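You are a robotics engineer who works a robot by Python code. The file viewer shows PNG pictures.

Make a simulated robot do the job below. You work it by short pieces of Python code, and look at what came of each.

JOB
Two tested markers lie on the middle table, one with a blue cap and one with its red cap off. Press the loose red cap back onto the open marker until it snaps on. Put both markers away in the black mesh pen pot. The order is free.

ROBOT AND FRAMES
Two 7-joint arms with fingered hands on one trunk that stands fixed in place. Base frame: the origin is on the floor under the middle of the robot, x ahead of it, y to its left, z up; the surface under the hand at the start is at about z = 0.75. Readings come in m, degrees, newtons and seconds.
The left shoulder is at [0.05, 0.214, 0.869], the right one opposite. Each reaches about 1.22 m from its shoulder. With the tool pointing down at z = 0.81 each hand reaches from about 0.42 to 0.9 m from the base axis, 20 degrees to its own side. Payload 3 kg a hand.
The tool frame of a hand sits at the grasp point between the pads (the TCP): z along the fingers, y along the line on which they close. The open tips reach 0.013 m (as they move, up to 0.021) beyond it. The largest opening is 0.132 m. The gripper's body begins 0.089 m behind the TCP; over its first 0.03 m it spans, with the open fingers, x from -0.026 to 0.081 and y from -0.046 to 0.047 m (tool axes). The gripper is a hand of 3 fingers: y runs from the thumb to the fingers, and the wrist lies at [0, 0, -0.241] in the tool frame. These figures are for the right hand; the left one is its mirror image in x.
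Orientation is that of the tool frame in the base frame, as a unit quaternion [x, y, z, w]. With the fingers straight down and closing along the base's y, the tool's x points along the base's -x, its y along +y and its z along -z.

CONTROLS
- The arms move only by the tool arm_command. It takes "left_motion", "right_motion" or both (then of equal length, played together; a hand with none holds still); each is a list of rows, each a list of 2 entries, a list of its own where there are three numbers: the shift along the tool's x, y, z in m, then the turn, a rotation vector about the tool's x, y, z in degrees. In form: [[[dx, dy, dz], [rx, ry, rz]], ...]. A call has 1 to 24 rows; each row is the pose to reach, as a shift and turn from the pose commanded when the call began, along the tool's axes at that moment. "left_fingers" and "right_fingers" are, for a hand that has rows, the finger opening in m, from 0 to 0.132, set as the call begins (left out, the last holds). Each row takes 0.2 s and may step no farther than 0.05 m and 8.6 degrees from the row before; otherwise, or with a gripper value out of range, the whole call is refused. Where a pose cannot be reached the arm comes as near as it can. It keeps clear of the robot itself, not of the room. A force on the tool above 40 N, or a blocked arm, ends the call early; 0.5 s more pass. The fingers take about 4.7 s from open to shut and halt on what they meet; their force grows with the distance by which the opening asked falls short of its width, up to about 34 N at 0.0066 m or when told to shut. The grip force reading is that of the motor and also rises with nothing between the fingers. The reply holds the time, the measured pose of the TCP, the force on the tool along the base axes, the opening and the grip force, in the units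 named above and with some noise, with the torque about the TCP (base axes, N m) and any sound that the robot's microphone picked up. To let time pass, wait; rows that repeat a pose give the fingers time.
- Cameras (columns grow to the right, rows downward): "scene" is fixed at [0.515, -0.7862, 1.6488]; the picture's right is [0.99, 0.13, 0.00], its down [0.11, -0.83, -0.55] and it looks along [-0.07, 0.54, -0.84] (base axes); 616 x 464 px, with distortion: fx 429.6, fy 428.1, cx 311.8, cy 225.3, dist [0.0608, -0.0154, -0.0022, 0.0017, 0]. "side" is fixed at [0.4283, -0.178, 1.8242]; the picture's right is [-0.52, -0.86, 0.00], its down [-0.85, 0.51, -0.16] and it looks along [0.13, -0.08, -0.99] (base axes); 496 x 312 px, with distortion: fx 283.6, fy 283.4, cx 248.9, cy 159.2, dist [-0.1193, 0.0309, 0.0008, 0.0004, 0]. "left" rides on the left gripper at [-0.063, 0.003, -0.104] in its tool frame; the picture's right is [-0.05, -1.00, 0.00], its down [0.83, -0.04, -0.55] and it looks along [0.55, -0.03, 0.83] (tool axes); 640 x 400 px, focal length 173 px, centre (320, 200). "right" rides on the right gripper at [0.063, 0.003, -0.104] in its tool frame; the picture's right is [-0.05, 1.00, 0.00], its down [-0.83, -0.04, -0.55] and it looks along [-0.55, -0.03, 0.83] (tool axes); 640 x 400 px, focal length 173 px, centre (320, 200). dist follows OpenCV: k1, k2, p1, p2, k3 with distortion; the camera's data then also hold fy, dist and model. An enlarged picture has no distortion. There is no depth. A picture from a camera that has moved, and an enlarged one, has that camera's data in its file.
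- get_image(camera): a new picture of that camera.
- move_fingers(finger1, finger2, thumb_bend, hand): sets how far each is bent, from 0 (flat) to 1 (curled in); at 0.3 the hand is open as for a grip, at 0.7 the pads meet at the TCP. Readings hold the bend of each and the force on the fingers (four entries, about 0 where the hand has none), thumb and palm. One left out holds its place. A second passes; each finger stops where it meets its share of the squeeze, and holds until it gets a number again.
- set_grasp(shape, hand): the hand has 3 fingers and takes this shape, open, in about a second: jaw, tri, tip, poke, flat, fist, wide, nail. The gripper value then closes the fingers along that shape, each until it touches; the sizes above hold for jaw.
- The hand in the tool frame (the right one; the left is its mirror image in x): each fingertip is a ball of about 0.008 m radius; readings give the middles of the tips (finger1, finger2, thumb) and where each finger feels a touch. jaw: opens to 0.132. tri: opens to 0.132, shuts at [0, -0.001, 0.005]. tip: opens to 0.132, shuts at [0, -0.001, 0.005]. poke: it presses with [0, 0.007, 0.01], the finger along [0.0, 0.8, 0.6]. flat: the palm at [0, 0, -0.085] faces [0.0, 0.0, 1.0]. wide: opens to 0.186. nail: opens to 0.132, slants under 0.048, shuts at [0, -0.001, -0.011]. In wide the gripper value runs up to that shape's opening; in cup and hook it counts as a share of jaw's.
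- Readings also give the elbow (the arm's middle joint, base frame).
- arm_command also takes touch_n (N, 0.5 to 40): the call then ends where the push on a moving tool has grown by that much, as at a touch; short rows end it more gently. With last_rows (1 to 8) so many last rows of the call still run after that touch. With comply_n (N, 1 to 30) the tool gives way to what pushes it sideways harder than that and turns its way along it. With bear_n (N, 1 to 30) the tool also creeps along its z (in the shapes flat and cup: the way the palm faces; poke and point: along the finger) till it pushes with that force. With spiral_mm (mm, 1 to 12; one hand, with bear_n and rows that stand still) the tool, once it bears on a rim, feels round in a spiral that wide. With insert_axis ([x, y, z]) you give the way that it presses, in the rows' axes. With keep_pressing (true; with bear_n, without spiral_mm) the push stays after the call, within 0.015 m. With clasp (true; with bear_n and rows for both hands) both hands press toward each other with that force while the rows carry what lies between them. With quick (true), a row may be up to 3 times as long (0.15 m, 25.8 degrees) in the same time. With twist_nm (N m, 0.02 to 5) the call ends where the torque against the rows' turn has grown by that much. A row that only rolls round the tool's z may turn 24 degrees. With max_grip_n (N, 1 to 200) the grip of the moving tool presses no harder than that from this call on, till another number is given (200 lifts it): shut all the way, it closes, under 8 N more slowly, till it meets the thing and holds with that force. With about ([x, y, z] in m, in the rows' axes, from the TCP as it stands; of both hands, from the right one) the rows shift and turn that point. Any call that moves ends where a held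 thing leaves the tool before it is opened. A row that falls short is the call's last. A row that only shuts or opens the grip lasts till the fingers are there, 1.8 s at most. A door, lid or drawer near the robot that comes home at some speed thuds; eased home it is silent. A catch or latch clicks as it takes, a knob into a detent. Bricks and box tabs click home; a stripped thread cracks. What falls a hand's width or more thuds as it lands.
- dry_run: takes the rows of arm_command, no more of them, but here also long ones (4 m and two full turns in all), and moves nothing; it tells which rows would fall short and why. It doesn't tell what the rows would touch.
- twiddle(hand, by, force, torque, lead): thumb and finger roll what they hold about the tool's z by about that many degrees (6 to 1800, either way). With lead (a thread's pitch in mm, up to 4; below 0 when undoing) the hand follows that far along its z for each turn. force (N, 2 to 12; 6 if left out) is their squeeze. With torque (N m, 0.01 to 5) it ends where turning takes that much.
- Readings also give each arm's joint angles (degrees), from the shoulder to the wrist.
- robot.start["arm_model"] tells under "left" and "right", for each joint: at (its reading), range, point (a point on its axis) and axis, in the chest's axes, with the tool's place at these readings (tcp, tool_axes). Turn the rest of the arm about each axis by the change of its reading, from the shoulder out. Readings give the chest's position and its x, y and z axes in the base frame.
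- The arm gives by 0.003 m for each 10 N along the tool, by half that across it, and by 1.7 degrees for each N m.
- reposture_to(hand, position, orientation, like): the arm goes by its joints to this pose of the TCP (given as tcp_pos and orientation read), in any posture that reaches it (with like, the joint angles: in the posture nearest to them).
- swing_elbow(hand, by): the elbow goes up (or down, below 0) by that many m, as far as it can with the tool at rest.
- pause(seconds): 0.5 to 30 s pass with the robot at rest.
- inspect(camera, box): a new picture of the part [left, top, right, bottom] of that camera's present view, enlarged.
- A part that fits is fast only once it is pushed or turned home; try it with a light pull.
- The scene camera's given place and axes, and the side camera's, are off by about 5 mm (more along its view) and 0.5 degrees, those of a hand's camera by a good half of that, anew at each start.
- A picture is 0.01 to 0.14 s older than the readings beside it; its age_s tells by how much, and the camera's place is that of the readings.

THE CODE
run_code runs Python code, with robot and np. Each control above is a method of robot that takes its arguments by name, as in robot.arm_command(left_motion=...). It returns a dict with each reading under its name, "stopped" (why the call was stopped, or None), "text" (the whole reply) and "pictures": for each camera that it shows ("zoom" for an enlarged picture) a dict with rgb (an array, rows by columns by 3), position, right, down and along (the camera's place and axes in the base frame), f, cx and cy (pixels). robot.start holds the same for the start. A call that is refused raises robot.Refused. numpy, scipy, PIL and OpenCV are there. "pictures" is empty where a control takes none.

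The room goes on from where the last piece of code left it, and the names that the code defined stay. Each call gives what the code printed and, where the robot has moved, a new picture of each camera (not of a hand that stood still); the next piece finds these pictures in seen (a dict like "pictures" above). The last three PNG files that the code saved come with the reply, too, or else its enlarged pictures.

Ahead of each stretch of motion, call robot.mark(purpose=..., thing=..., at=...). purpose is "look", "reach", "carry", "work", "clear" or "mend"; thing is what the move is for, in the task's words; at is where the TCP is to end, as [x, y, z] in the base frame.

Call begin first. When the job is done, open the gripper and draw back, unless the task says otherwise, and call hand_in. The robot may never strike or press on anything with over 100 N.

Request:
begin()

```text
The code runs in /workdir/runs/start0.
t: 0.0
left_tcp_pos: [0.5325, -0.0152, 1.1245]
left_orientation: [0.204, 0.979, 0.0, 0.0]
left_contact_force: [0.4, -0.5, 0.2]
left_wrist_torque: [0.01, -0.01, 0.0]
left_opening: 0.1318
left_gripper_force: 0.1
left_shape: jaw
left_bend: [0.3, 0.3, 0.3]
left_finger forces: [0.1, 0.1, 0.0, 0.1, 0.0, 0.0]
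left_fingertips: [[-0.0119, 0.074, 0.0051], [0.0127, 0.0739, 0.005], [0.0, -0.0752, 0.0036]]
left_joint angles: [-29.7, 7.0, 2.8, 15.7, -5.2, 32.1, 93.5]
left_elbow: [0.3101, 0.0999, 1.4493]
right_tcp_pos: [0.5196, -0.5918, 1.055]
right_orientation: [0.205, 0.979, -0.001, -0.001]
right_contact_force: [-0.8, -0.5, 0.0]
right_wrist_torque: [0.02, 0.0, 0.04]
right_opening: 0.1319
right_gripper_force: 0.1
right_shape: jaw
right_bend: [0.3, 0.3, 0.3]
right_finger forces: [0.1, 0.0, 0.1, 0.0, 0.0, 0.1]
right_fingertips: [[0.013, 0.0746, 0.0054], [-0.0121, 0.074, 0.0045], [-0.0001, -0.0752, 0.0048]]
right_joint angles: [19.3, 10.3, 12.9, 13.3, -22.0, 31.0, -100.8]
right_elbow: [0.3151, -0.4514, 1.3904]
chest position: [-0.0002, 0.0003, 0.9548]
chest axes: [[1.0, 0.0, 0.0], [0.0, 1.0, 0.0], [0.0, 0.0, 1.0]]
at 0 s; pictures: scene, right, left, side
```

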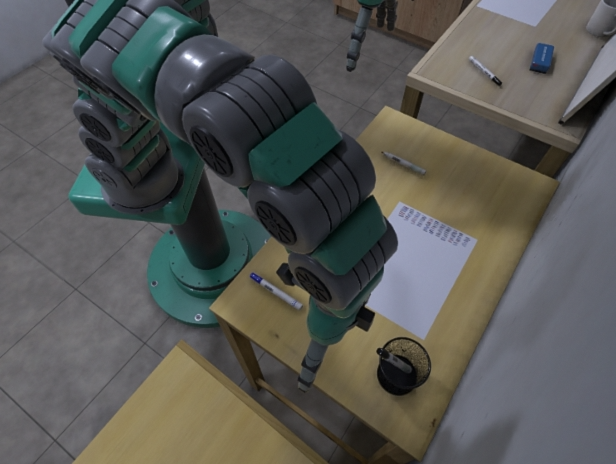

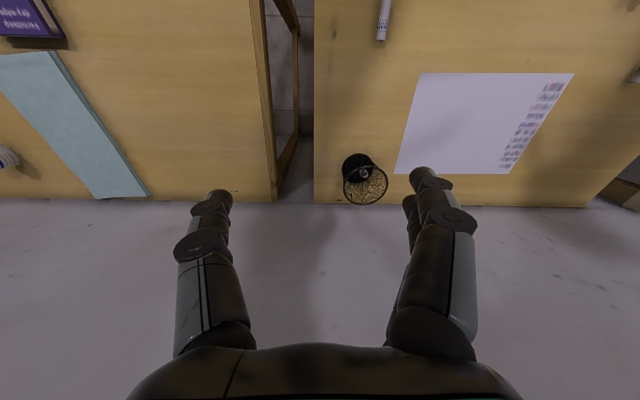

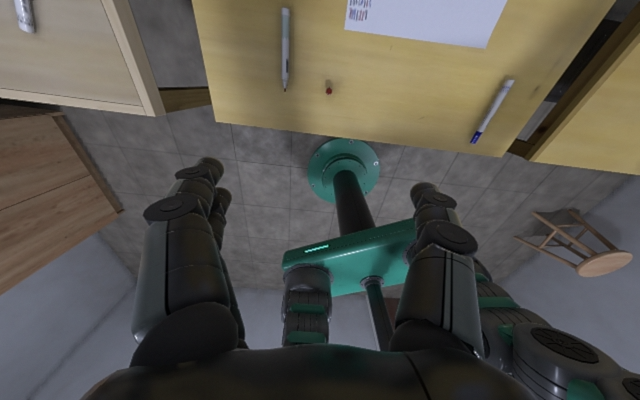

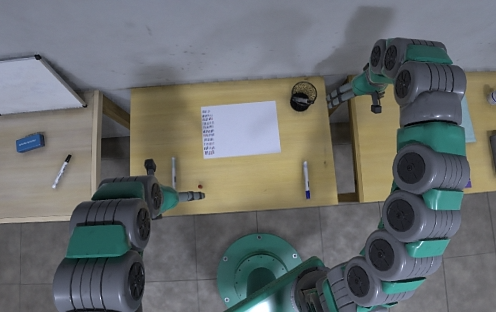

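```python
import numpy as np, json
from PIL import Image
s=robot.start
print(s.keys())
for k,p in s['pictures'].items():
    print(k,{a:(b if a!='rgb' else b.shape) for a,b in p.items()})
print(s['arm_model'])
Z={}
def zoom(cam,box,name):
    r=robot.inspect(camera=cam,box=box)
    p=r['pictures']['zoom']; Z[name]=p
    Image.fromarray(p['rgb']).save(name+'.png')
    print(name,{a:(b if a!='rgb' else b.shape) for a,b in p.items()})
    return p
zoom('side',[150,140,230,210],'s1')
zoom('left',[260,0,370,110],'l1')
zoom('scene',[360,320,450,410],'c1')
```

```text
dict_keys(['stopped', 'text', 't', 'left_tcp_pos', 'left_orientation', 'left_contact_force', 'left_wrist_torque', 'left_opening', 'left_gripper_force', 'left_shape', 'left_bend', 'left_finger forces', 'left_fingertips', 'left_joint angles', 'left_elbow', 'right_tcp_pos', 'right_orientation', 'right_contact_force', 'right_wrist_torque', 'right_opening', 'right_gripper_force', 'right_shape', 'right_bend', 'right_finger forces', 'right_fingertips', 'right_joint angles', 'right_elbow', 'chest position', 'chest axes', 'pictures', 'arm_model'])
scene {'position': array([ 0.515 , -0.7862,  1.6488]), 'right': array([0.9914, 0.1306, 0.    ]), 'down': array([ 0.1094, -0.8307, -0.5459]), 'along': array([-0.0713,  0.5412, -0.8379]), 'f': 429.6, 'cx': 311.8, 'cy': 225.3, 'fy': 428.1, 'dist': array([ 0.0608, -0.0154, -0.0022,  0.0017,  0.    ]), 'model': 'radial', 'age_s': 0.074, 'rgb': (464, 616, 3)}
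right {'position': array([ 0.4635, -0.5638,  1.1588]), 'right': array([0.4494, 0.8933, 0.0012]), 'down': array([ 0.7432, -0.3747,  0.5543]), 'along': array([ 0.4956, -0.2482, -0.8323]), 'f': 173.1, 'cx': 320.0, 'cy': 200.0, 'age_s': 0.08, 'rgb': (400, 640, 3)}
left {'position': array([ 0.5914, -0.0365,  1.2289]), 'right': array([-3.536e-01, -9.354e-01, -5.000e-04]), 'down': array([-0.7786,  0.294 ,  0.5544]), 'along': array([-0.5184,  0.1964, -0.8323]), 'f': 173.1, 'cx': 320.0, 'cy': 200.0, 'age_s': 0.088, 'rgb': (400, 640, 3)}
side {'position': array([ 0.4283, -0.178 ,  1.8242]), 'right': array([-0.5167, -0.8561,  0.    ]), 'down': array([-0.8458,  0.5105, -0.1552]), 'along': array([ 0.1329, -0.0802, -0.9879]), 'f': 283.6, 'cx': 248.9, 'cy': 159.2, 'fy': 283.4, 'dist': array([-0.1193,  0.0309,  0.0008,  0.0004,  0.    ]), 'model': 'radial', 'age_s': 0.085, 'rgb': (312, 496, 3)}
{'left': {'at': [-29.68, 7.02, 2.78, 15.67, -5.23, 32.05, 93.47], 'range': [[-141.0, 141.0], [-24.0, 37.0], [-36.0, 36.0], [-17.0, 37.0], [-164.0, 164.0], [-39.0, 39.0], [-172.0, 172.0]], 'point': [[0.05, 0.2137, -0.085], [0.074, 0.2001, 0.1487], [0.1231, 0.1763, 0.29], [0.3116, 0.0985, 0.4948], [0.3787, 0.0642, 0.503], [0.5331, -0.0148, 0.4127], [0.5331, -0.0148, 0.3527]], 'axis': [[0.0, 0.0, 1.0], [1.4853, 2.6065, 0.0], [-1.6217, 0.9241, 0.7183], [1.8499, 3.528, -0.3623], [-0.885, 0.453, -0.1074], [1.3669, 2.6705, 0.0003], [-0.0003, 0.0, 1.0]], 'slides': [False, False, False, False, False, False, False], 'tcp': [0.5331, -0.0148, 0.1714], 'tool_axes': [[-0.9161, 0.4009, -0.0003], [0.4009, 0.9161, 0.0001], [0.0003, 0.0, -1.0]]}, 'right': {'at': [19.27, 10.32, 12.93, 13.3, -22.0, 30.98, -100.79], 'range': [[-141.0, 141.0], [-24.0, 37.0], [-36.0, 36.0], [-17.0, 37.0], [-164.0, 164.0], [-39.0, 39.0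], [-172.0, 172.0]], 'point': [[0.05, -0.2138, -0.085], [0.088, -0.227, 0.1454], [0.155, -0.2684, 0.2737], [0.3166, -0.4522, 0.4348], [0.379, -0.4949, 0.4387], [0.5202, -0.5917, 0.3413], [0.5201, -0.5917, 0.2813]], 'axis': [[0.0, 0.0, -1.0], [0.9903, 2.8318, 0.0], [1.6191, -0.5662, -1.0285], [2.035, 3.1016, 1.4962], [0.8237, -0.5648, 0.0504], [1.6965, 2.4742, -0.0002], [-0.0006, 0.0003, -1.0]], 'slides': [False, False, False, False, False, False, False], 'tcp': [0.52, -0.5916, 0.1], 'tool_axes': [[-0.916, 0.4011, 0.0007], [0.4011, 0.916, 0.0001], [-0.0006, 0.0003, -1.0]]}}
s1 {'position': array([ 0.4283, -0.178 ,  1.8242]), 'right': array([-0.5167, -0.8561,  0.    ]), 'down': array([-0.8458,  0.5105, -0.1552]), 'along': array([ 0.1329, -0.0802, -0.9879]), 'f': 1239.6, 'cx': 509.5, 'cy': 85.5, 'age_s': 0.085, 'rgb': (312, 496, 3)}
l1 {'position': array([ 0.5914, -0.0365,  1.2289]), 'right': array([-3.536e-01, -9.354e-01, -5.000e-04]), 'down': array([-0.7786,  0.294 ,  0.5544]), 'along': array([-0.5184,  0.1964, -0.8323]), 'f': 629.4, 'cx': 338.2, 'cy': 727.3, 'age_s': 0.088, 'rgb': (400, 640, 3)}
c1 {'position': array([ 0.515 , -0.7862,  1.6488]), 'right': array([0.9914, 0.1306, 0.    ]), 'down': array([ 0.1094, -0.8307, -0.5459]), 'along': array([-0.0713,  0.5412, -0.8379]), 'f': 2220.1, 'cx': -168.9, 'cy': -487.8, 'age_s': 0.074, 'rgb': (462, 616, 3)}
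at 0 s; pictures: s1.png, l1.png, c1.png
```

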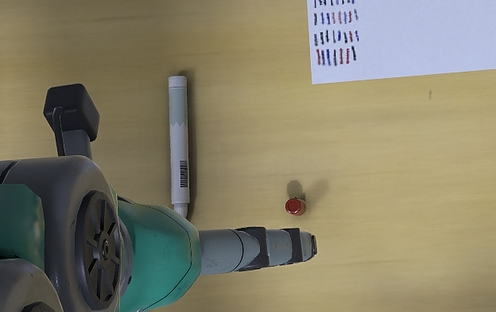

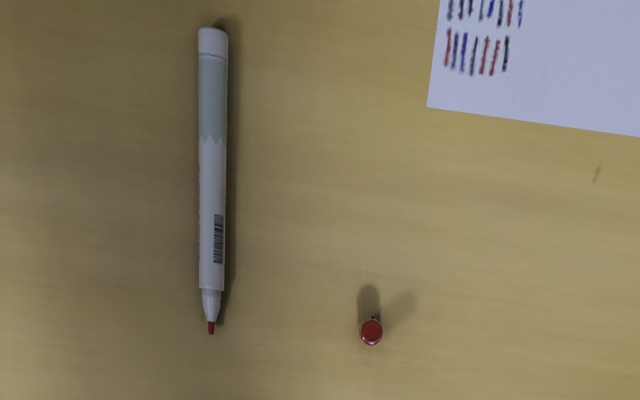

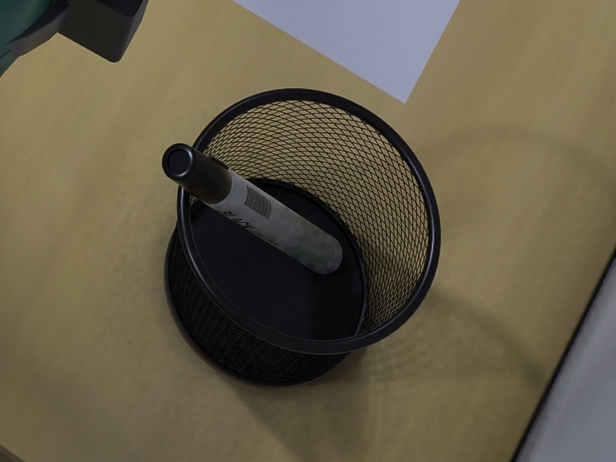

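```python
zoom('left',[314,72,344,102],'l2')
zoom('side',[188,174,214,198],'s2')
zoom('left',[262,55,312,100],'l3')
```

```text
l2 {'position': array([ 0.5914, -0.0365,  1.2289]), 'right': array([-3.536e-01, -9.354e-01, -5.000e-04]), 'down': array([-0.7786,  0.294 ,  0.5544]), 'along': array([-0.5184,  0.1964, -0.8323]), 'f': 2307.7, 'cx': 200.0, 'cy': 1706.7, 'age_s': 0.088, 'rgb': (400, 640, 3)}
s2 {'position': array([ 0.4283, -0.178 ,  1.8242]), 'right': array([-0.5167, -0.8561,  0.    ]), 'down': array([-0.8458,  0.5105, -0.1552]), 'along': array([ 0.1329, -0.0802, -0.9879]), 'f': 3644.0, 'cx': 866.9, 'cy': -190.6, 'age_s': 0.085, 'rgb': (312, 496, 3)}
l3 {'position': array([ 0.5914, -0.0365,  1.2289]), 'right': array([-3.536e-01, -9.354e-01, -5.000e-04]), 'down': array([-0.7786,  0.294 ,  0.5544]), 'along': array([-0.5184,  0.1964, -0.8323]), 'f': 1538.5, 'cx': 613.3, 'cy': 1288.9, 'age_s': 0.088, 'rgb': (400, 640, 3)}
at 0 s; pictures: l2.png, s2.png, l3.png
```

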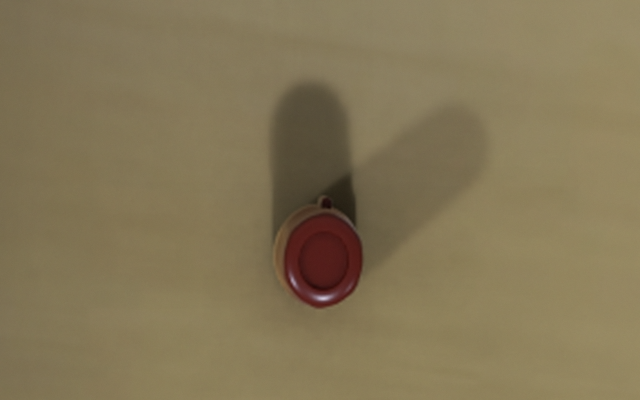

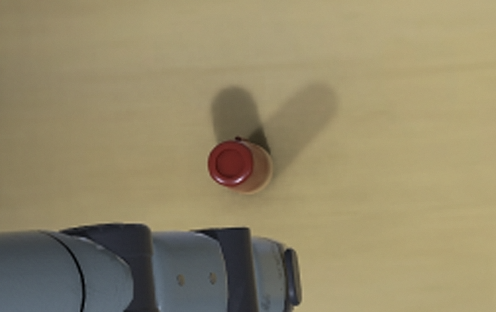

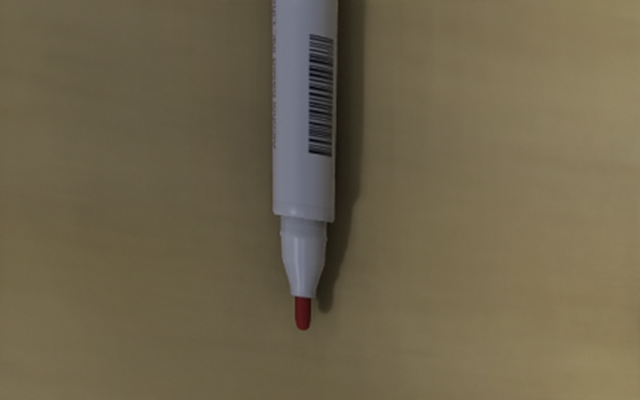

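```python
zoom('side',[275,150,335,210],'s3')
zoom('scene',[235,255,320,325],'c2')
zoom('scene',[365,135,445,195],'c3')
```

```text
s3 {'position': array([ 0.4283, -0.178 ,  1.8242]), 'right': array([-0.5167, -0.8561,  0.    ]), 'down': array([-0.8458,  0.5105, -0.1552]), 'along': array([ 0.1329, -0.0802, -0.9879]), 'f': 1452.2, 'cx': -42.6, 'cy': 47.7, 'age_s': 0.085, 'rgb': (312, 496, 3)}
c2 {'position': array([ 0.515 , -0.7862,  1.6488]), 'right': array([0.9914, 0.1306, 0.    ]), 'down': array([ 0.1094, -0.8307, -0.5459]), 'along': array([-0.0713,  0.5412, -0.8379]), 'f': 2830.8, 'cx': 533.7, 'cy': -196.4, 'age_s': 0.074, 'rgb': (462, 616, 3)}
c3 {'position': array([ 0.515 , -0.7862,  1.6488]), 'right': array([0.9914, 0.1306, 0.    ]), 'down': array([ 0.1094, -0.8307, -0.5459]), 'along': array([-0.0713,  0.5412, -0.8379]), 'f': 3307.2, 'cx': -404.5, 'cy': 693.9, 'age_s': 0.074, 'rgb': (462, 616, 3)}
at 0 s; pictures: s3.png, c2.png, c3.png
```

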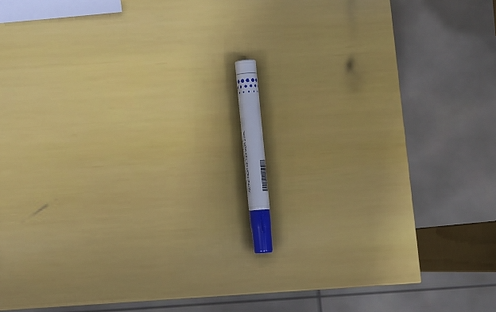

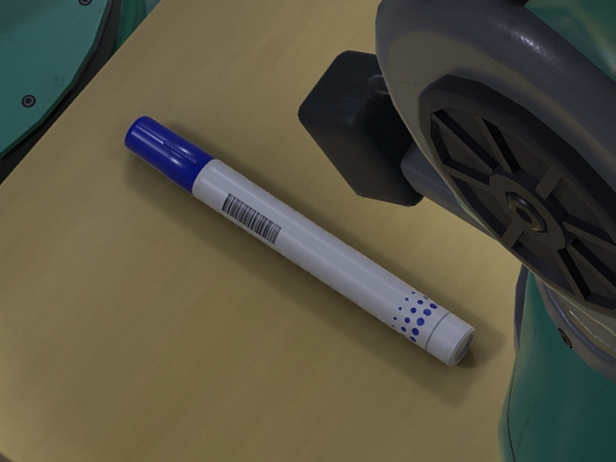

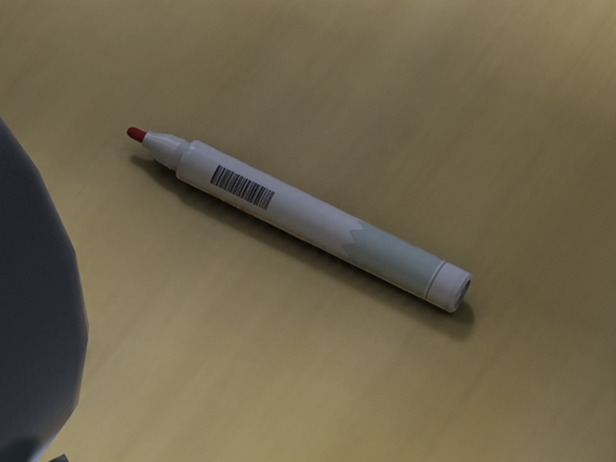

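```python
zoom('side',[278,72,330,120],'s4')
zoom('right',[330,145,400,215],'r1')
zoom('left',[450,65,540,155],'l4')
```

```text
s4 {'position': array([ 0.4283, -0.178 ,  1.8242]), 'right': array([-0.5167, -0.8561,  0.    ]), 'down': array([-0.8458,  0.5105, -0.1552]), 'along': array([ 0.1329, -0.0802, -0.9879]), 'f': 1771.8, 'cx': -102.0, 'cy': 557.3, 'age_s': 0.085, 'rgb': (312, 496, 3)}
r1 {'position': array([ 0.4635, -0.5638,  1.1588]), 'right': array([0.4494, 0.8933, 0.0012]), 'down': array([ 0.7432, -0.3747,  0.5543]), 'along': array([ 0.4956, -0.2482, -0.8323]), 'f': 989.0, 'cx': 62.9, 'cy': 314.3, 'age_s': 0.08, 'rgb': (400, 640, 3)}
l4 {'position': array([ 0.5914, -0.0365,  1.2289]), 'right': array([-3.536e-01, -9.354e-01, -5.000e-04]), 'down': array([-0.7786,  0.294 ,  0.5544]), 'along': array([-0.5184,  0.1964, -0.8323]), 'f': 769.2, 'cx': -457.8, 'cy': 600.0, 'age_s': 0.088, 'rgb': (400, 640, 3)}
at 0 s; pictures: s4.png, r1.png, l4.png
```

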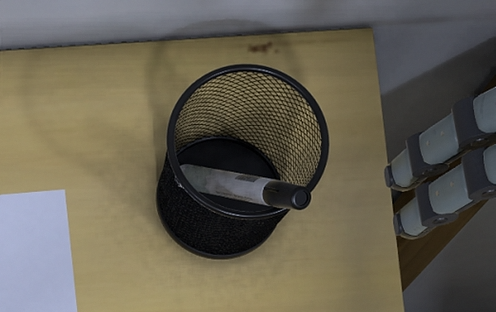

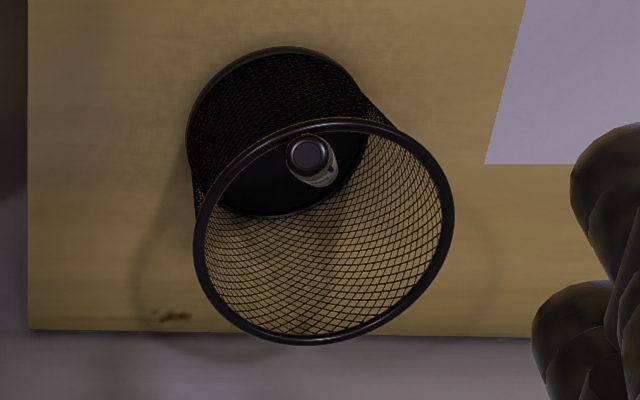

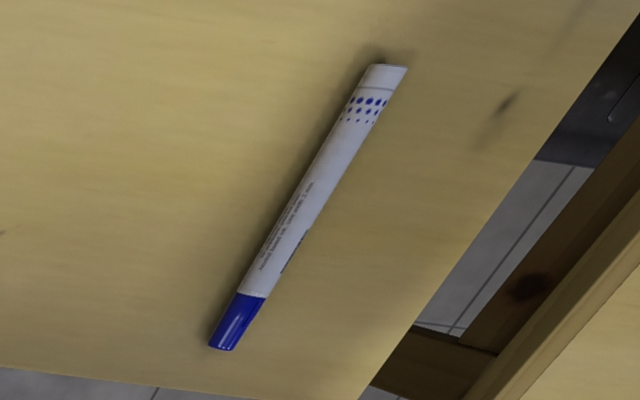

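```python
np.set_printoptions(precision=4,suppress=True,linewidth=160)
def ray(p,u,v):
    d=p['along']+p['right']*(u-p['cx'])/p['f']+p['down']*(v-p['cy'])/p.get('fy',p['f'])
    return np.array(p['position']),d/np.linalg.norm(d)
def onz(p,u,v,z):
    o,d=ray(p,u,v); return o+d*(z-o[2])/d[2]
def tri(*obs):
    A=np.zeros((3,3));b=np.zeros(3);R_=[]
    for n,u,v in obs:
        o,d=ray(Z[n] if isinstance(n,str) else n,u,v);M=np.eye(3)-np.outer(d,d);A+=M;b+=M@o;R_.append((o,M))
    x=np.linalg.solve(A,b)
    return x,np.array([np.linalg.norm(M@(x-o)) for o,M in R_])
def proj(p,X):
    d=np.array(X)-p['position'];z=d@p['along']
    return np.array([p['cx']+p['f']*(d@p['right'])/z,p['cy']+p.get('fy',p['f'])*(d@p['down'])/z])
print('paper corner',tri(('s1',312,84),('l1',427,106)))
print('red tip',tri(('l3',303,330),('c3',128,131)))
print('red shoulder',tri(('l3',304,218),('c3',187,160)))
print('red butt',tri(('l1',213,28),('c3',462,293),('s1',177,76)))
print('cap top',tri(('l2',323,260),('s2',230,162)))
print('blue cap end',tri(('s3',263,252),('c2',133,131),('l4',220,348)))
print('blue shoulder',tri(('s3',259,209),('c2',204,175),('l4',251,295)))
print('blue butt',tri(('s3',245,60),('c2',463,347),('l4',388,66)))
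print('black top',tri(('s4',301,198),('c1',178,161),('r1',308,153)))
print('paper far corner',tri(('s4',65,190),('c1',405,103),('r1',485,163)))
for n,u,v in [('l3',303,330),('c3',128,131),('l3',304,218),('c3',187,160),('l1',213,28),('c3',462,293),('s1',177,76),('l3',274,212),('l3',334,219),('l3',281,228),('l3',327,232),('s3',263,252),('c2',133,131),('l4',220,348),('s3',259,209),('s3',245,60),('c2',463,347),('l4',388,66),('s3',249,208),('s3',269,206)]:
    print(n,u,v,onz(Z[n],u,v,0.758))
for n,u,v in [('s1',312,84),('l1',427,106),('s4',65,190),('c1',405,103),('r1',485,163),('s3',421,282),('s4',372,28),('r1',28,328),('r1',530,338)]:
    print(n,u,v,onz(Z[n],u,v,0.75))
```

```text
paper corner (array([ 0.6635, -0.1166,  0.7425]), array([0.0016, 0.0016]))
red tip (array([0.6017, 0.0423, 0.7713]), array([0.0046, 0.0046]))
red shoulder (array([0.6226, 0.0312, 0.7717]), array([0.0043, 0.0043]))
red butt (array([ 0.7191, -0.0215,  0.7775]), array([0.0032, 0.0061, 0.0045]))
cap top (array([ 0.5741, -0.0526,  0.7799]), array([0.0022, 0.0022]))
blue cap end (array([ 0.3256, -0.3712,  0.7658]), array([0.0055, 0.006 , 0.0039]))
blue shoulder (array([ 0.3531, -0.3848,  0.7664]), array([0.006 , 0.0058, 0.0041]))
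blue butt (array([ 0.4498, -0.435 ,  0.7665]), array([0.0063, 0.0057, 0.0041]))
black top (array([ 0.6057, -0.5484,  0.8926]), array([0.005 , 0.0049, 0.0058]))
paper far corner (array([ 0.7108, -0.4747,  0.7667]), array([0.0049, 0.0069, 0.0076]))
l3 303 330 [0.6067 0.0442 0.758 ]
c3 128 131 [0.5984 0.0551 0.758 ]
l3 304 218 [0.628 0.033 0.758]
c3 187 160 [0.62   0.0439 0.758 ]
l1 213 28 [ 0.727  -0.0183  0.758 ]
c3 462 293 [ 0.7172 -0.0058  0.758 ]
s1 177 76 [ 0.7287 -0.0208  0.758 ]
l3 274 212 [0.6318 0.0395 0.758 ]
l3 334 219 [0.6251 0.0261 0.758 ]
l3 281 228 [0.6282 0.0394 0.758 ]
l3 327 232 [0.6233 0.0289 0.758 ]
s3 263 252 [ 0.3282 -0.3771  0.758 ]
c2 133 131 [ 0.3183 -0.3644  0.758 ]
l4 220 348 [ 0.3245 -0.3727  0.758 ]
s3 259 209 [ 0.3558 -0.3915  0.758 ]
s3 245 60 [ 0.4535 -0.4425  0.758 ]
c2 463 347 [ 0.4441 -0.4286  0.758 ]
l4 388 66 [ 0.4496 -0.4372  0.758 ]
s3 249 208 [ 0.3602 -0.3857  0.758 ]
s3 269 206 [ 0.3538 -0.399   0.758 ]
s1 312 84 [ 0.6635 -0.1176  0.75  ]
l1 427 106 [ 0.6609 -0.1149  0.75  ]
s4 65 190 [ 0.72   -0.4778  0.75  ]
c1 405 103 [ 0.7107 -0.4627  0.75  ]
r1 485 163 [ 0.7194 -0.4789  0.75  ]
s3 421 282 [ 0.2496 -0.4655  0.75  ]
s4 372 28 [ 0.7105 -0.7048  0.75  ]
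r1 28 328 [ 0.7064 -0.705   0.75  ]
r1 530 338 [ 0.826  -0.4815  0.75  ]
at 0 s; pictures: none, as the robot has not moved
```

```python
zoom('scene',[280,300,390,400],'c4')
zoom('scene',[325,0,415,80],'c5')
zoom('right',[380,155,490,265],'r2')
```

```text
c4 {'position': array([ 0.515 , -0.7862,  1.6488]), 'right': array([0.9914, 0.1306, 0.    ]), 'down': array([ 0.1094, -0.8307, -0.5459]), 'along': array([-0.0713,  0.5412, -0.8379]), 'f': 1998.1, 'cx': 200.7, 'cy': -347.7, 'age_s': 0.074, 'rgb': (462, 616, 3)}
c5 {'position': array([ 0.515 , -0.7862,  1.6488]), 'right': array([0.9914, 0.1306, 0.    ]), 'down': array([ 0.1094, -0.8307, -0.5459]), 'along': array([-0.0713,  0.5412, -0.8379]), 'f': 2545.3, 'cx': -31.5, 'cy': 1314.8, 'age_s': 0.074, 'rgb': (462, 616, 3)}
r2 {'position': array([ 0.4635, -0.5638,  1.1588]), 'right': array([0.4494, 0.8933, 0.0012]), 'down': array([ 0.7432, -0.3747,  0.5543]), 'along': array([ 0.4956, -0.2482, -0.8323]), 'f': 629.4, 'cx': -98.2, 'cy': 163.6, 'age_s': 0.08, 'rgb': (400, 640, 3)}
at 0 s; pictures: c4.png, c5.png, r2.png
```

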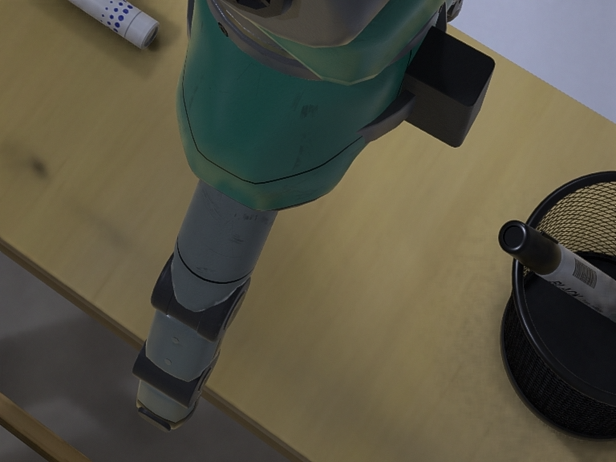

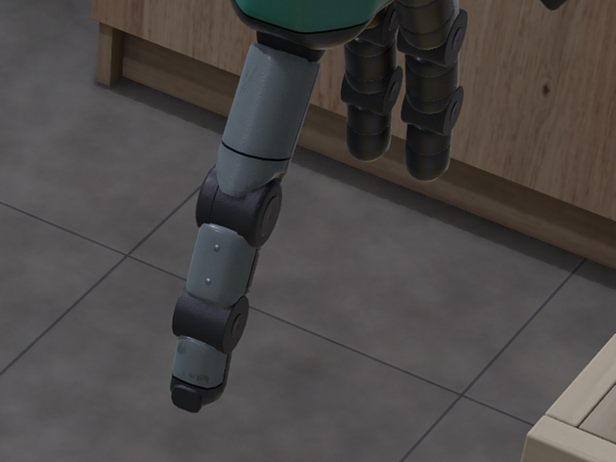

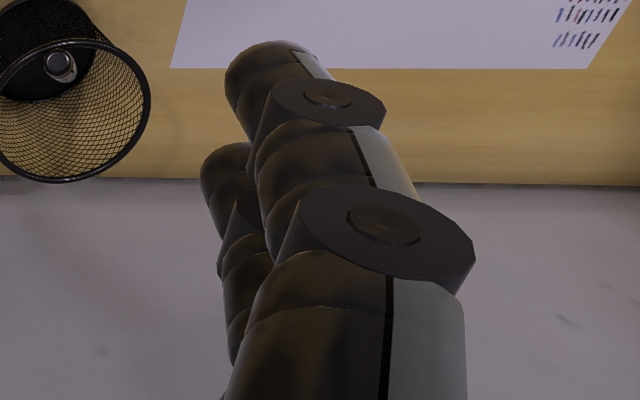

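```python
from scipy.spatial.transform import Rotation as Ro, Slerp
from scipy.optimize import least_squares
AM=s['arm_model']; CH=np.array(s['chest position'])
def fk(h,q,pts=False):
    m=AM[h];T=np.eye(4);P=[]
    for i in range(7):
        a=np.array(m['axis'][i]);p=np.array(m['point'][i])
        P.append(T[:3,:3]@p+T[:3,3]+CH)
        R=Ro.from_rotvec(a*np.radians(q[i]-m['at'][i])).as_matrix()
        Ti=np.eye(4);Ti[:3,:3]=R;Ti[:3,3]=p-R@p
        T=T@Ti
    pos=T[:3,:3]@np.array(m['tcp'])+T[:3,3]+CH
    Rm=T[:3,:3]@Ro.from_matrix(np.array(m['tool_axes']).T).as_matrix()
    return (pos,Rm,np.array(P)) if pts else (pos,Rm)
def ik(h,p,R,q0,w=0.002):
    rg=np.array(AM[h]['range']);sc=np.linalg.norm(np.array(AM[h]['axis']),axis=1)
    def f(q):
        a,b=fk(h,q)
        return np.r_[(a-p)*10,Ro.from_matrix(b@R.T).as_rotvec()*3,w*np.radians(q-q0)*sc*10]
    r=least_squares(f,np.clip(q0,rg[:,0]+.01,rg[:,1]-.01),bounds=(rg[:,0],rg[:,1]))
    return r.x,np.linalg.norm(r.fun[:3])/10,np.degrees(np.linalg.norm(r.fun[3:6])/3)
def pose(r,h): return np.array(r[h+'_tcp_pos']),Ro.from_quat(r[h+'_orientation']).as_matrix()
pr,Rr=pose(s,'right')
for t in [[.063,.003,-.104],[-.063,0,-.104],[-.063,0,-.12],[0,0,-.138],[0,0,-.089],[0,-.075,.004]]:
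    print(t,proj(Z['c4'],pr+Rr@t),proj(Z['c2'],pr+Rr@t))
print(s['right_orientation'],s['right_tcp_pos'],type(s['right_orientation']))
zoom('scene',[255,190,405,350],'c6')
zoom('side',[315,25,475,135],'s5')
zoom('side',[125,70,345,220],'s6')
```

```text
[0.063, 0.003, -0.104] [117.9174 -60.6616] [416.418  210.2605]
[-0.063, 0, -0.104] [538.469  188.9364] [1012.2329  563.8775]
[-0.063, 0, -0.12] [547.981  167.6738] [1025.7089  533.7537]
[0, 0, -0.138] [325.0487  12.1839] [709.8705 313.464 ]
[0, 0, -0.089] [314.9129  85.65  ] [695.5107 417.5468]
[0, -0.075, 0.004] [169.6584 419.327 ] [489.722  890.2824]
[0.205, 0.979, -0.001, -0.001] [0.5196, -0.5918, 1.055] <class 'list'>
c6 {'position': array([ 0.515 , -0.7862,  1.6488]), 'right': array([0.9914, 0.1306, 0.    ]), 'down': array([ 0.1094, -0.8307, -0.5459]), 'along': array([-0.0713,  0.5412, -0.8379]), 'f': 1239.7, 'cx': 255.9, 'cy': 101.9, 'age_s': 0.074, 'rgb': (462, 616, 3)}
s5 {'position': array([ 0.4283, -0.178 ,  1.8242]), 'right': array([-0.5167, -0.8561,  0.    ]), 'down': array([-0.8458,  0.5105, -0.1552]), 'along': array([ 0.1329, -0.0802, -0.9879]), 'f': 715.3, 'cx': -149.5, 'cy': 373.1, 'age_s': 0.085, 'rgb': (312, 496, 3)}
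s6 {'position': array([ 0.4283, -0.178 ,  1.8242]), 'right': array([-0.5167, -0.8561,  0.    ]), 'down': array([-0.8458,  0.5105, -0.1552]), 'along': array([ 0.1329, -0.0802, -0.9879]), 'f': 569.7, 'cx': 277.9, 'cy': 185.9, 'age_s': 0.085, 'rgb': (312, 496, 3)}
at 0 s; pictures: c6.png, s5.png, s6.png
```

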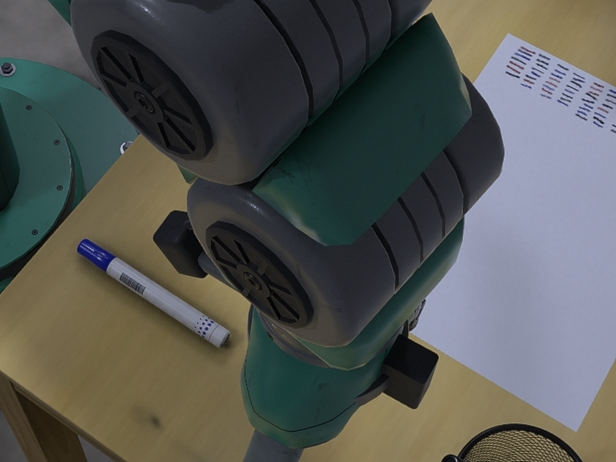

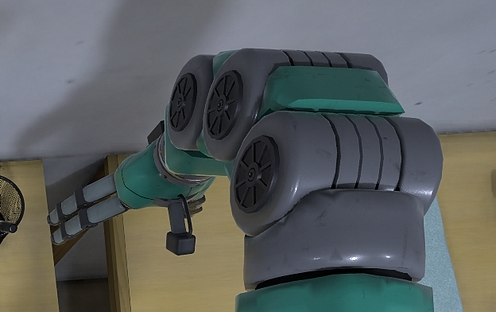

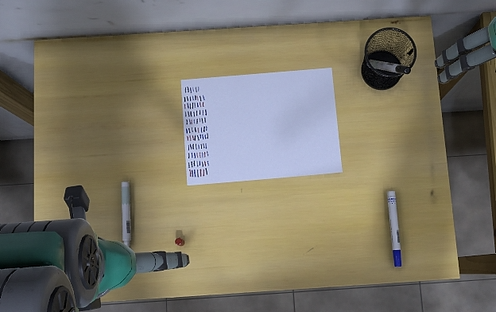

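```python
import cv2
# sub-pixel paper corners from enlarged views
def rawproj(p,X):
    d=np.array(X)-p['position'];z=d@p['along'];x=(d@p['right'])/z;y=(d@p['down'])/z
    if 'dist' in p:
        k1,k2,p1,p2,k3=p['dist'];r2=x*x+y*y;c=1+k1*r2+k2*r2*r2
        x,y=x*c+2*p1*x*y+p2*(r2+2*x*x),y*c+p1*(r2+2*y*y)+2*p2*x*y
    return np.array([p['cx']+p['f']*x,p['cy']+p.get('fy',p['f'])*y])
def zoom(cam,box,name,save=True):
    r=robot.inspect(camera=cam,box=[int(round(b)) for b in box])
    p=r['pictures']['zoom']; p['cam']=cam; Z[name]=p
    if save: Image.fromarray(p['rgb']).save(name+'.png')
    return p
cs=[onz(Z['s6'],u,v,.75) for u,v in [(188,185),(181,80),(332,68),(342,172)]]
print(np.array(cs))
tiles=[]
for cam in ['side','scene','left','right']:
    P=s['pictures'][cam];H,W=P['rgb'].shape[:2];row=[]
    for i,c in enumerate(cs):
        u,v=rawproj(P,c)
        if 5<u<W-5 and 5<v<H-5:
            p=zoom(cam,[max(0,u-40),max(0,v-28),min(W,u+40),min(H,v+28)],f'{cam}{i}',False)
            a,b=proj(p,c).round().astype(int)
            im=Image.fromarray(p['rgb']).crop((a-60,b-60,a+60,b+60)).resize((240,240),Image.BICUBIC)
            print(cam,i,a-60,b-60); p['off']=(a-60,b-60)
            row.append(np.array(im))
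        else: row.append(np.zeros((240,240,3),np.uint8))
    tiles.append(np.hstack(row))
Image.fromarray(np.vstack(tiles)).save('corners.png')
```

```text
[[ 0.663  -0.1192  0.75  ]
 [ 0.8517 -0.211   0.75  ]
 [ 0.7192 -0.4782  0.75  ]
 [ 0.5324 -0.3843  0.75  ]]
side 0 192 94
side 1 191 98
side 2 184 98
side 3 185 98
scene 0 251 170
scene 1 246 169
scene 2 249 170
scene 3 247 174
left 0 261 135
left 3 261 137
right 0 260 140
right 1 261 138
right 2 261 143
right 3 261 138
at 0 s; pictures: corners.png
```

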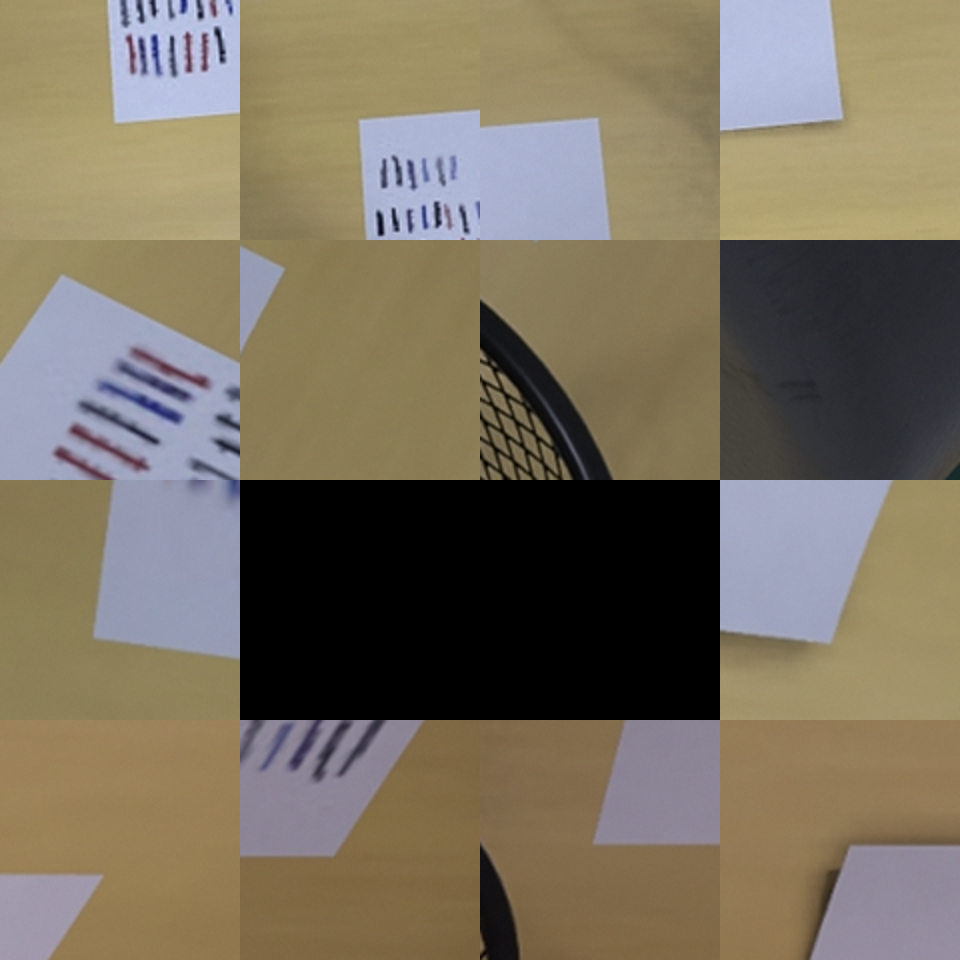

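```python
for n in Z:
    if 'cam' not in Z[n]: Z[n]['cam']={'s':'side','c':'scene','l':'left','r':'right'}[n[0]]
OBS=[]
def cor(n,pt,u,v):
    o=Z[n]['off'];OBS.append((pt,n,o[0]+(u%240)/2,o[1]+(v%240)/2,1.))
cor('side0','p0',115,123);cor('side1','p1',359,120);cor('side2','p2',597,118);cor('side3','p3',843,119)
cor('scene0','p0',62,275);cor('scene1','p1',285,269)
cor('left0','p0',93,637);cor('left3','p3',832,643)
cor('right0','p0',104,875);cor('right1','p1',334,856);cor('right2','p2',593,844);cor('right3','p3',849,845)
def add(pt,sig,*obs):
    for n,u,v in obs: OBS.append((pt,n,u,v,sig))
add('p2',1,('c1',405,103))
add('rtip',2,('l3',303,330),('c3',128,131))
add('rsh',3,('l3',304,218),('c3',187,160))
add('rbutt',2,('l1',213,28),('c3',462,293),('s1',177,76))
add('cap',1.5,('l2',323,260),('s2',230,162))
add('bend',2,('s3',263,252),('c2',133,131),('l4',220,348))
add('bbutt',2,('s3',245,60),('c2',463,347),('l4',388,66))
add('ktop',1.5,('s4',301,198),('c1',178,161),('r1',308,153))
add('tc',2,('s4',372,28),('r1',28,328))
CAMS=['side','scene','left','right'];CC={c:np.zeros(6) for c in CAMS}
def fix(p,c=None):
    c=CC[p['cam']] if c is None else c
    B=np.array([p['right'],p['down'],p['along']]).T
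    B2=B@Ro.from_rotvec(c[3:]).as_matrix()
    q=dict(p);q['position']=p['position']+B@c[:3];q['right'],q['down'],q['along']=B2.T
    return q
TZ=[0.75,0.003]
def bundle(verbose=True):
    names=sorted({o[0] for o in OBS})
    x0=np.r_[np.zeros(24),np.concatenate([tri(*[(o[1],o[2],o[3]) for o in OBS if o[0]==n])[0] for n in names]),.75]
    def f(x):
        r=[];pts=dict(zip(names,x[24:-1].reshape(-1,3)));tz=x[-1]
        for pt,n,u,v,sg in OBS:
            i=CAMS.index(Z[n]['cam']);p=fix(Z[n],x[6*i:6*i+6])
            dist=np.linalg.norm(pts[pt]-p['position'])
            sg2=np.hypot(sg,p['f']*np.hypot(0.0003/dist,0.001) if i>1 else 0)
            r+=list((proj(p,pts[pt])-[u,v])/sg2)
        for i in range(4):
            k=1 if i<2 else .6
            r+=list(x[6*i:6*i+3]/(np.array([.004,.004,.006])*k))+list(x[6*i+3:6*i+6]/(np.radians(.4)*k))
        for n in ['p0','p1','p2','tc']: r.append((pts[n][2]-tz)/.001)
        for n in ['rtip','rsh','rbutt','bend','bbutt']: r.append((pts[n][2]-tz-.0078)/.0007)
        r.append((tz-TZ[0])/TZ[1])
        return np.array(r)
    r=least_squares(f,x0,x_scale=.001,loss='soft_l1')
    for i,c in enumerate(CAMS): CC[c]=r.x[6*i:6*i+6];print(c,CC[c][:3]*1000,np.degrees(CC[c][3:]))
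    PT=dict(zip(names,r.x[24:-1].reshape(-1,3)))
    print('tz',r.x[-1],'rms',np.sqrt(np.mean(r.fun**2)),np.abs(r.fun).max())
    for n in names: print(n,PT[n])
    return PT
PT=bundle()
# pot rim
rim={'c1':[(295,94),(433,235),(320,348),(183,205),(400,140),(230,115),(225,305),(400,313)],'s4':[(243,67),(325,145),(250,216),(171,140),(195,85),(302,90),(195,195)],'r1':[(330,123),(448,210),(310,341),(199,255),(250,152),(410,145),(405,300),(235,320)]}
def f(x):
    r=[]
    for n,L in rim.items():
        for u,v in L: r.append(np.linalg.norm(onz(fix(Z[n]),u,v,x[2])[:2]-x[:2])-x[3])
    return r
r=least_squares(f,[.67,-.55,.85,.045]);POT=r.x;print('pot',POT,np.abs(r.fun).max())
print('black butt',onz(fix(Z['c1']),326,257,.76),onz(fix(Z['s4']),183,176,.76))
for n,a,b in [('l3',(274,212),(334,219)),('l3',(281,228),(327,232)),('s3',(249,208),(269,206)),('l2',(274,257),(362,257))]:
    print(n,np.linalg.norm(onz(fix(Z[n]),*a,.758)-onz(fix(Z[n]),*b,.758)))
```

```text
side [-0.1235  0.4964 -0.0146] [-0.1421 -0.0326  0.2159]
scene [ 1.1326  4.4564 -6.4882] [-0.2827  0.2696  0.2877]
left [ 0.1726 -1.1498 -0.1299] [0.0242 0.1009 0.0562]
right [ 0.921  -1.7288 -3.4593] [ 0.031   0.1803 -0.3095]
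tz 0.7506394678224115 rms 0.37040815301248736 1.2897890431298384
bbutt [ 0.4502 -0.439   0.7584]
bend [ 0.325  -0.3742  0.7584]
cap [ 0.5736 -0.0523  0.7822]
ktop [ 0.6098 -0.5502  0.8774]
p0 [ 0.6614 -0.1157  0.7509]
p1 [ 0.8494 -0.2093  0.7505]
p2 [ 0.7169 -0.4751  0.7508]
p3 [ 0.5291 -0.3819  0.7549]
rbutt [ 0.7267 -0.0194  0.7586]
rsh [0.6288 0.0313 0.7584]
rtip [0.6075 0.0424 0.7584]
tc [ 0.7056 -0.7018  0.7506]
pot [ 0.6605 -0.555   0.8468  0.0448] 0.0012463539881275298
black butt [ 0.6831 -0.5441  0.76  ] [ 0.6831 -0.5412  0.76  ]
l3 0.014949066321363492
l3 0.011517694149444752
s3 0.014719717539123812
l2 0.01519512282044428
at 0 s; pictures: none, as the robot has not moved
```

```python
def unit(v): v=np.array(v,float); return v/np.linalg.norm(v)
def Rzx(z,x):
    z=unit(z);x=np.array(x,float);x=unit(x-z*(x@z));return np.array([x,np.cross(z,x),z]).T
def dirv(az,el): az,el=np.radians([az,el]);return np.array([np.cos(az)*np.cos(el),np.sin(az)*np.cos(el),np.sin(el)])
CMD={h:pose(s,h) for h in ['left','right']}
def rel(h,p,R):
    p0,R0=CMD[h]
    return [[float(a) for a in R0.T@(np.array(p)-p0)],[float(a) for a in Ro.from_matrix(R0.T@R).as_rotvec(degrees=True)]]
ab=unit(PT['bend']-PT['bbutt']);ar=unit(PT['rtip']-PT['rbutt'])
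Rb=Rzx([0,0,-1],ab)
q0=np.array(s['right_joint angles'])
for d in [.033,.045,.06]:
    g=PT['bend']-ab*d;g[2]=.766
    print(d,g,ik('right',g,Rb,q0),ik('right',g+[0,0,.08],Rb,q0))
g=PT['bend']-ab*.04;g[2]=.766
print(robot.dry_run(right_motion=[rel('right',g+[0,0,.08],Rb),rel('right',g,Rb)])['text'])
qg=ik('right',g,Rb,q0)[0]
for az in [-100,-80,-60,-40,-20,0,20]:
  for el in [-15]:
    R=Rzx(dirv(az,el),[0,0,1]);q=qg.copy()
    sl=Slerp([0,1],Ro.from_matrix([Rb,R]));worst=0
    for t in np.linspace(0,1,12):
        q,e1,e2=ik('right',(1-t)*(g+[0.03,0,.12])+t*np.array([.66,-.58,.97]),sl(t).as_matrix(),q);worst=max(worst,e2)
    print(az,el,np.degrees(Ro.from_matrix(R@Rb.T).magnitude()).round(),q.round(),round(worst,1),ik('right',[.66,-.58,.88],R,q))
```

```text
0.033 [ 0.3543 -0.3894  0.766 ] (array([ 26.6592,  18.798 ,   0.0587,  30.4629,  -1.9442,   0.5947, -87.4444]), np.float64(5.2274034712841496e-05), np.float64(0.012476458790111247)) (array([ 25.5141,  14.1414,   0.7602,  31.2273,  -5.0828,   4.2442, -84.212 ]), np.float64(5.0316971041136386e-05), np.float64(0.011282916970589422))
0.045 [ 0.3649 -0.3949  0.766 ] (array([ 26.2658,  18.5603,   0.2444,  29.8481,  -3.1405,   1.6539, -86.1714]), np.float64(4.946317152082202e-05), np.float64(0.012005108517246054)) (array([ 25.0279,  14.0174,   1.1707,  30.5892,  -6.4304,   5.2294, -83.0343]), np.float64(4.7448369980947846e-05), np.float64(0.010824058224731732))
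0.06 [ 0.3783 -0.4018  0.766 ] (array([ 25.6523,  18.3213,   0.6499,  29.084 ,  -4.8861,   2.9173, -84.5178]), np.float64(4.649188863059238e-05), np.float64(0.011514745441881519)) (array([ 24.3422,  13.9107,   1.8135,  29.7982,  -8.2339,   6.4096, -81.6077]), np.float64(4.43937196072839e-05), np.float64(0.010332056594796185))
every row is in reach
right fingertips at the last pose, as now bent (base frame): [[0.385, -0.321, 0.76], [0.406, -0.332, 0.76], [0.327, -0.459, 0.761]]
-100 -15 124.0 [  15.   22.  -10.   13.  -62.   30. -149.] 0.0 (array([  14.6899,   25.2355,  -10.0269,   11.7658,  -65.3413,   30.3626, -144.8318]), np.float64(5.136591566201122e-06), np.float64(0.0008169412601448136))
-80 -15 139.0 [  19.   19.  -18.   21.  -69.   22. -129.] 0.0 (array([  21.41  ,   22.9109,  -18.5171,   19.4278,  -72.269 ,   22.7175, -122.9247]), np.float64(3.190606950275161e-06), np.float64(0.0007917106623181932))
-60 -15 154.0 [ 36.  17. -36.  26. -86.  13. -94.] 0.0 (array([ 38.6883,  21.2296, -35.2435,  23.921 , -87.2716,  16.7933, -94.6511]), np.float64(6.5693245225451374e-06), np.float64(0.0012846294880668662))
-40 -15 170.0 [  43.   16.  -36.   33. -146.   20.  -42.] 0.0 (array([  45.4024,   20.1385,  -35.9716,   30.7916, -134.7347,   21.7586,  -53.283 ]), np.float64(9.630782382140605e-06), np.float64(0.002402809695624366))
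-20 -15 174.0 [  17.   16.   36.   34.  147.   21. -140.] 0.2 (array([  14.7218,   20.1736,   36.    ,   31.556 ,  135.4597,   22.4741, -129.0454]), np.float64(8.647500405348279e-06), np.float64(0.002316886964454739))
0 -15 158.0 [ 24.  17.  36.  27.  92.  13. -93.] 0.0 (array([ 21.7376,  21.2711,  34.873 ,  25.0282,  91.1405,  16.851 , -90.9154]), np.float64(7.232066636350089e-06), np.float64(0.0016290926677365025))
20 -15 143.0 [ 35.  19.  22.  20.  63.  21. -47.] 0.0 (array([ 32.128 ,  22.7079,  23.1115,  18.3369,  67.2319,  22.6819, -53.3093]), np.float64(3.6433697884264817e-06), np.float64(0.0009097995755428128))
at 0 s; pictures: scene, side
```

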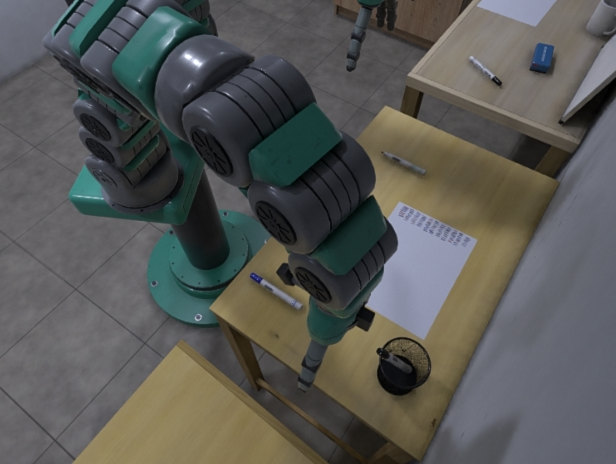

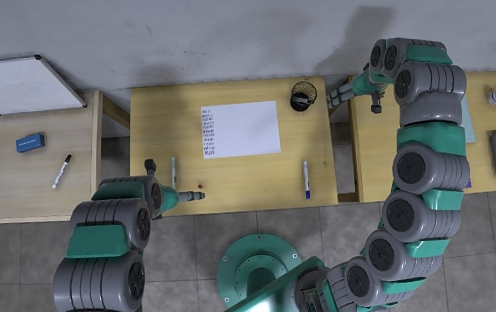

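```python
from scipy.special import comb
LAST=[s]
def ease(n,k=0.5):
    t=np.arange(1,n+1)/n; return (1-k)*t+k*(t*t*(3-2*t))
def path(h,ctrl,R1,n,k=.7,rt=(0,1),kr=None):
    p0,R0=CMD[h];C=np.array([p0]+[np.array(c,float) for c in ctrl]);m=len(C)-1
    sl=Slerp([0,1],Ro.from_matrix([R0,R1]));out=[]
    for t,u in zip(ease(n,k),ease(n,k if kr is None else kr)):
        p=sum(comb(m,i)*t**i*(1-t)**(m-i)*C[i] for i in range(m+1))
        out.append((p,sl(np.clip((u-rt[0])/(rt[1]-rt[0]),0,1)).as_matrix()))
    return out
def steps(h,L):
    A=[CMD[h]]+L
    return max(np.linalg.norm(a[0]-b[0]) for a,b in zip(A,A[1:])),max(np.degrees(Ro.from_matrix(a[1].T@b[1]).magnitude()) for a,b in zip(A,A[1:]))
def show(r,hs):
    print('t',r['t'],'stopped',r['stopped'])
    for l in r['text'].split('\n'):
        if any(l.startswith(h) for h in hs) or not (l.startswith(('left','right','chest','t:'))): print(l)
def go(dry=False,quiet=False,**kw):
    hs=[h for h in ['left','right'] if h in kw];P={h:kw.pop(h) for h in hs}
    a={h+'_motion':[rel(h,*x) for x in P[h]] for h in hs}
    if dry:
        print({h:np.round(steps(h,P[h]),3) for h in hs});r=robot.dry_run(**a);print(r['text']);return r
    r=robot.arm_command(**a,**kw);LAST[0]=r
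    for h in hs:
        CMD[h]=pose(r,h) if (r['stopped'] or 'bear_n' in kw or 'comply_n' in kw) else P[h][-1]
        pm,Rm=pose(r,h)
        print(h,'off aim mm',(pm-P[h][-1][0])*1000,'deg',Ro.from_matrix(Rm@P[h][-1][1].T).as_rotvec(degrees=True))
    if not quiet: show(r,hs)
    return r
gb=PT['bend']-ab*.042;gb[2]=.81
L=path('right',[gb+[0.01,-.01,.13],gb],Rb,17)
print(steps('right',L))
robot.mark(purpose='reach',thing='marker with the blue cap',at=[float(gb[0]),float(gb[1]),0.768])
r=go(right=L,right_fingers=0.027)
zoom('right',[200,60,440,230],'r3')
```

```text
(np.float64(0.030720881641406343), np.float64(0.2954791061252675))
right off aim mm [ 0.5163 -0.1044 -1.9   ] deg [-0.0542 -0.2226  0.0796]
t 3.9 stopped None
right_tcp_pos: [0.3628, -0.3936, 0.8081]
right_orientation: [0.236, 0.972, 0.0, 0.002]
right_contact_force: [-0.1, 0.3, -0.6]
right_wrist_torque: [0.01, 0.0, 0.02]
right_opening: 0.0272
right_gripper_force: 0.0
right_shape: jaw
right_bend: [0.62, 0.62, 0.62]
right_finger forces: [0.0, 0.0, 0.1, 0.0, 0.1, 0.1]
right_fingertips: [[0.0123, 0.0207, 0.005], [-0.0126, 0.021, 0.0046], [0.0004, -0.0225, 0.0037]]
right_joint angles: [29.9, 5.4, 4.3, 35.8, -22.2, 7.3, -74.3]
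right_elbow: [0.2807, -0.3766, 1.3302]
right joints allow a turn about the tool's z of: [320.0, -130.0]
at 4 s; pictures: scene, right, side, r3.png
```

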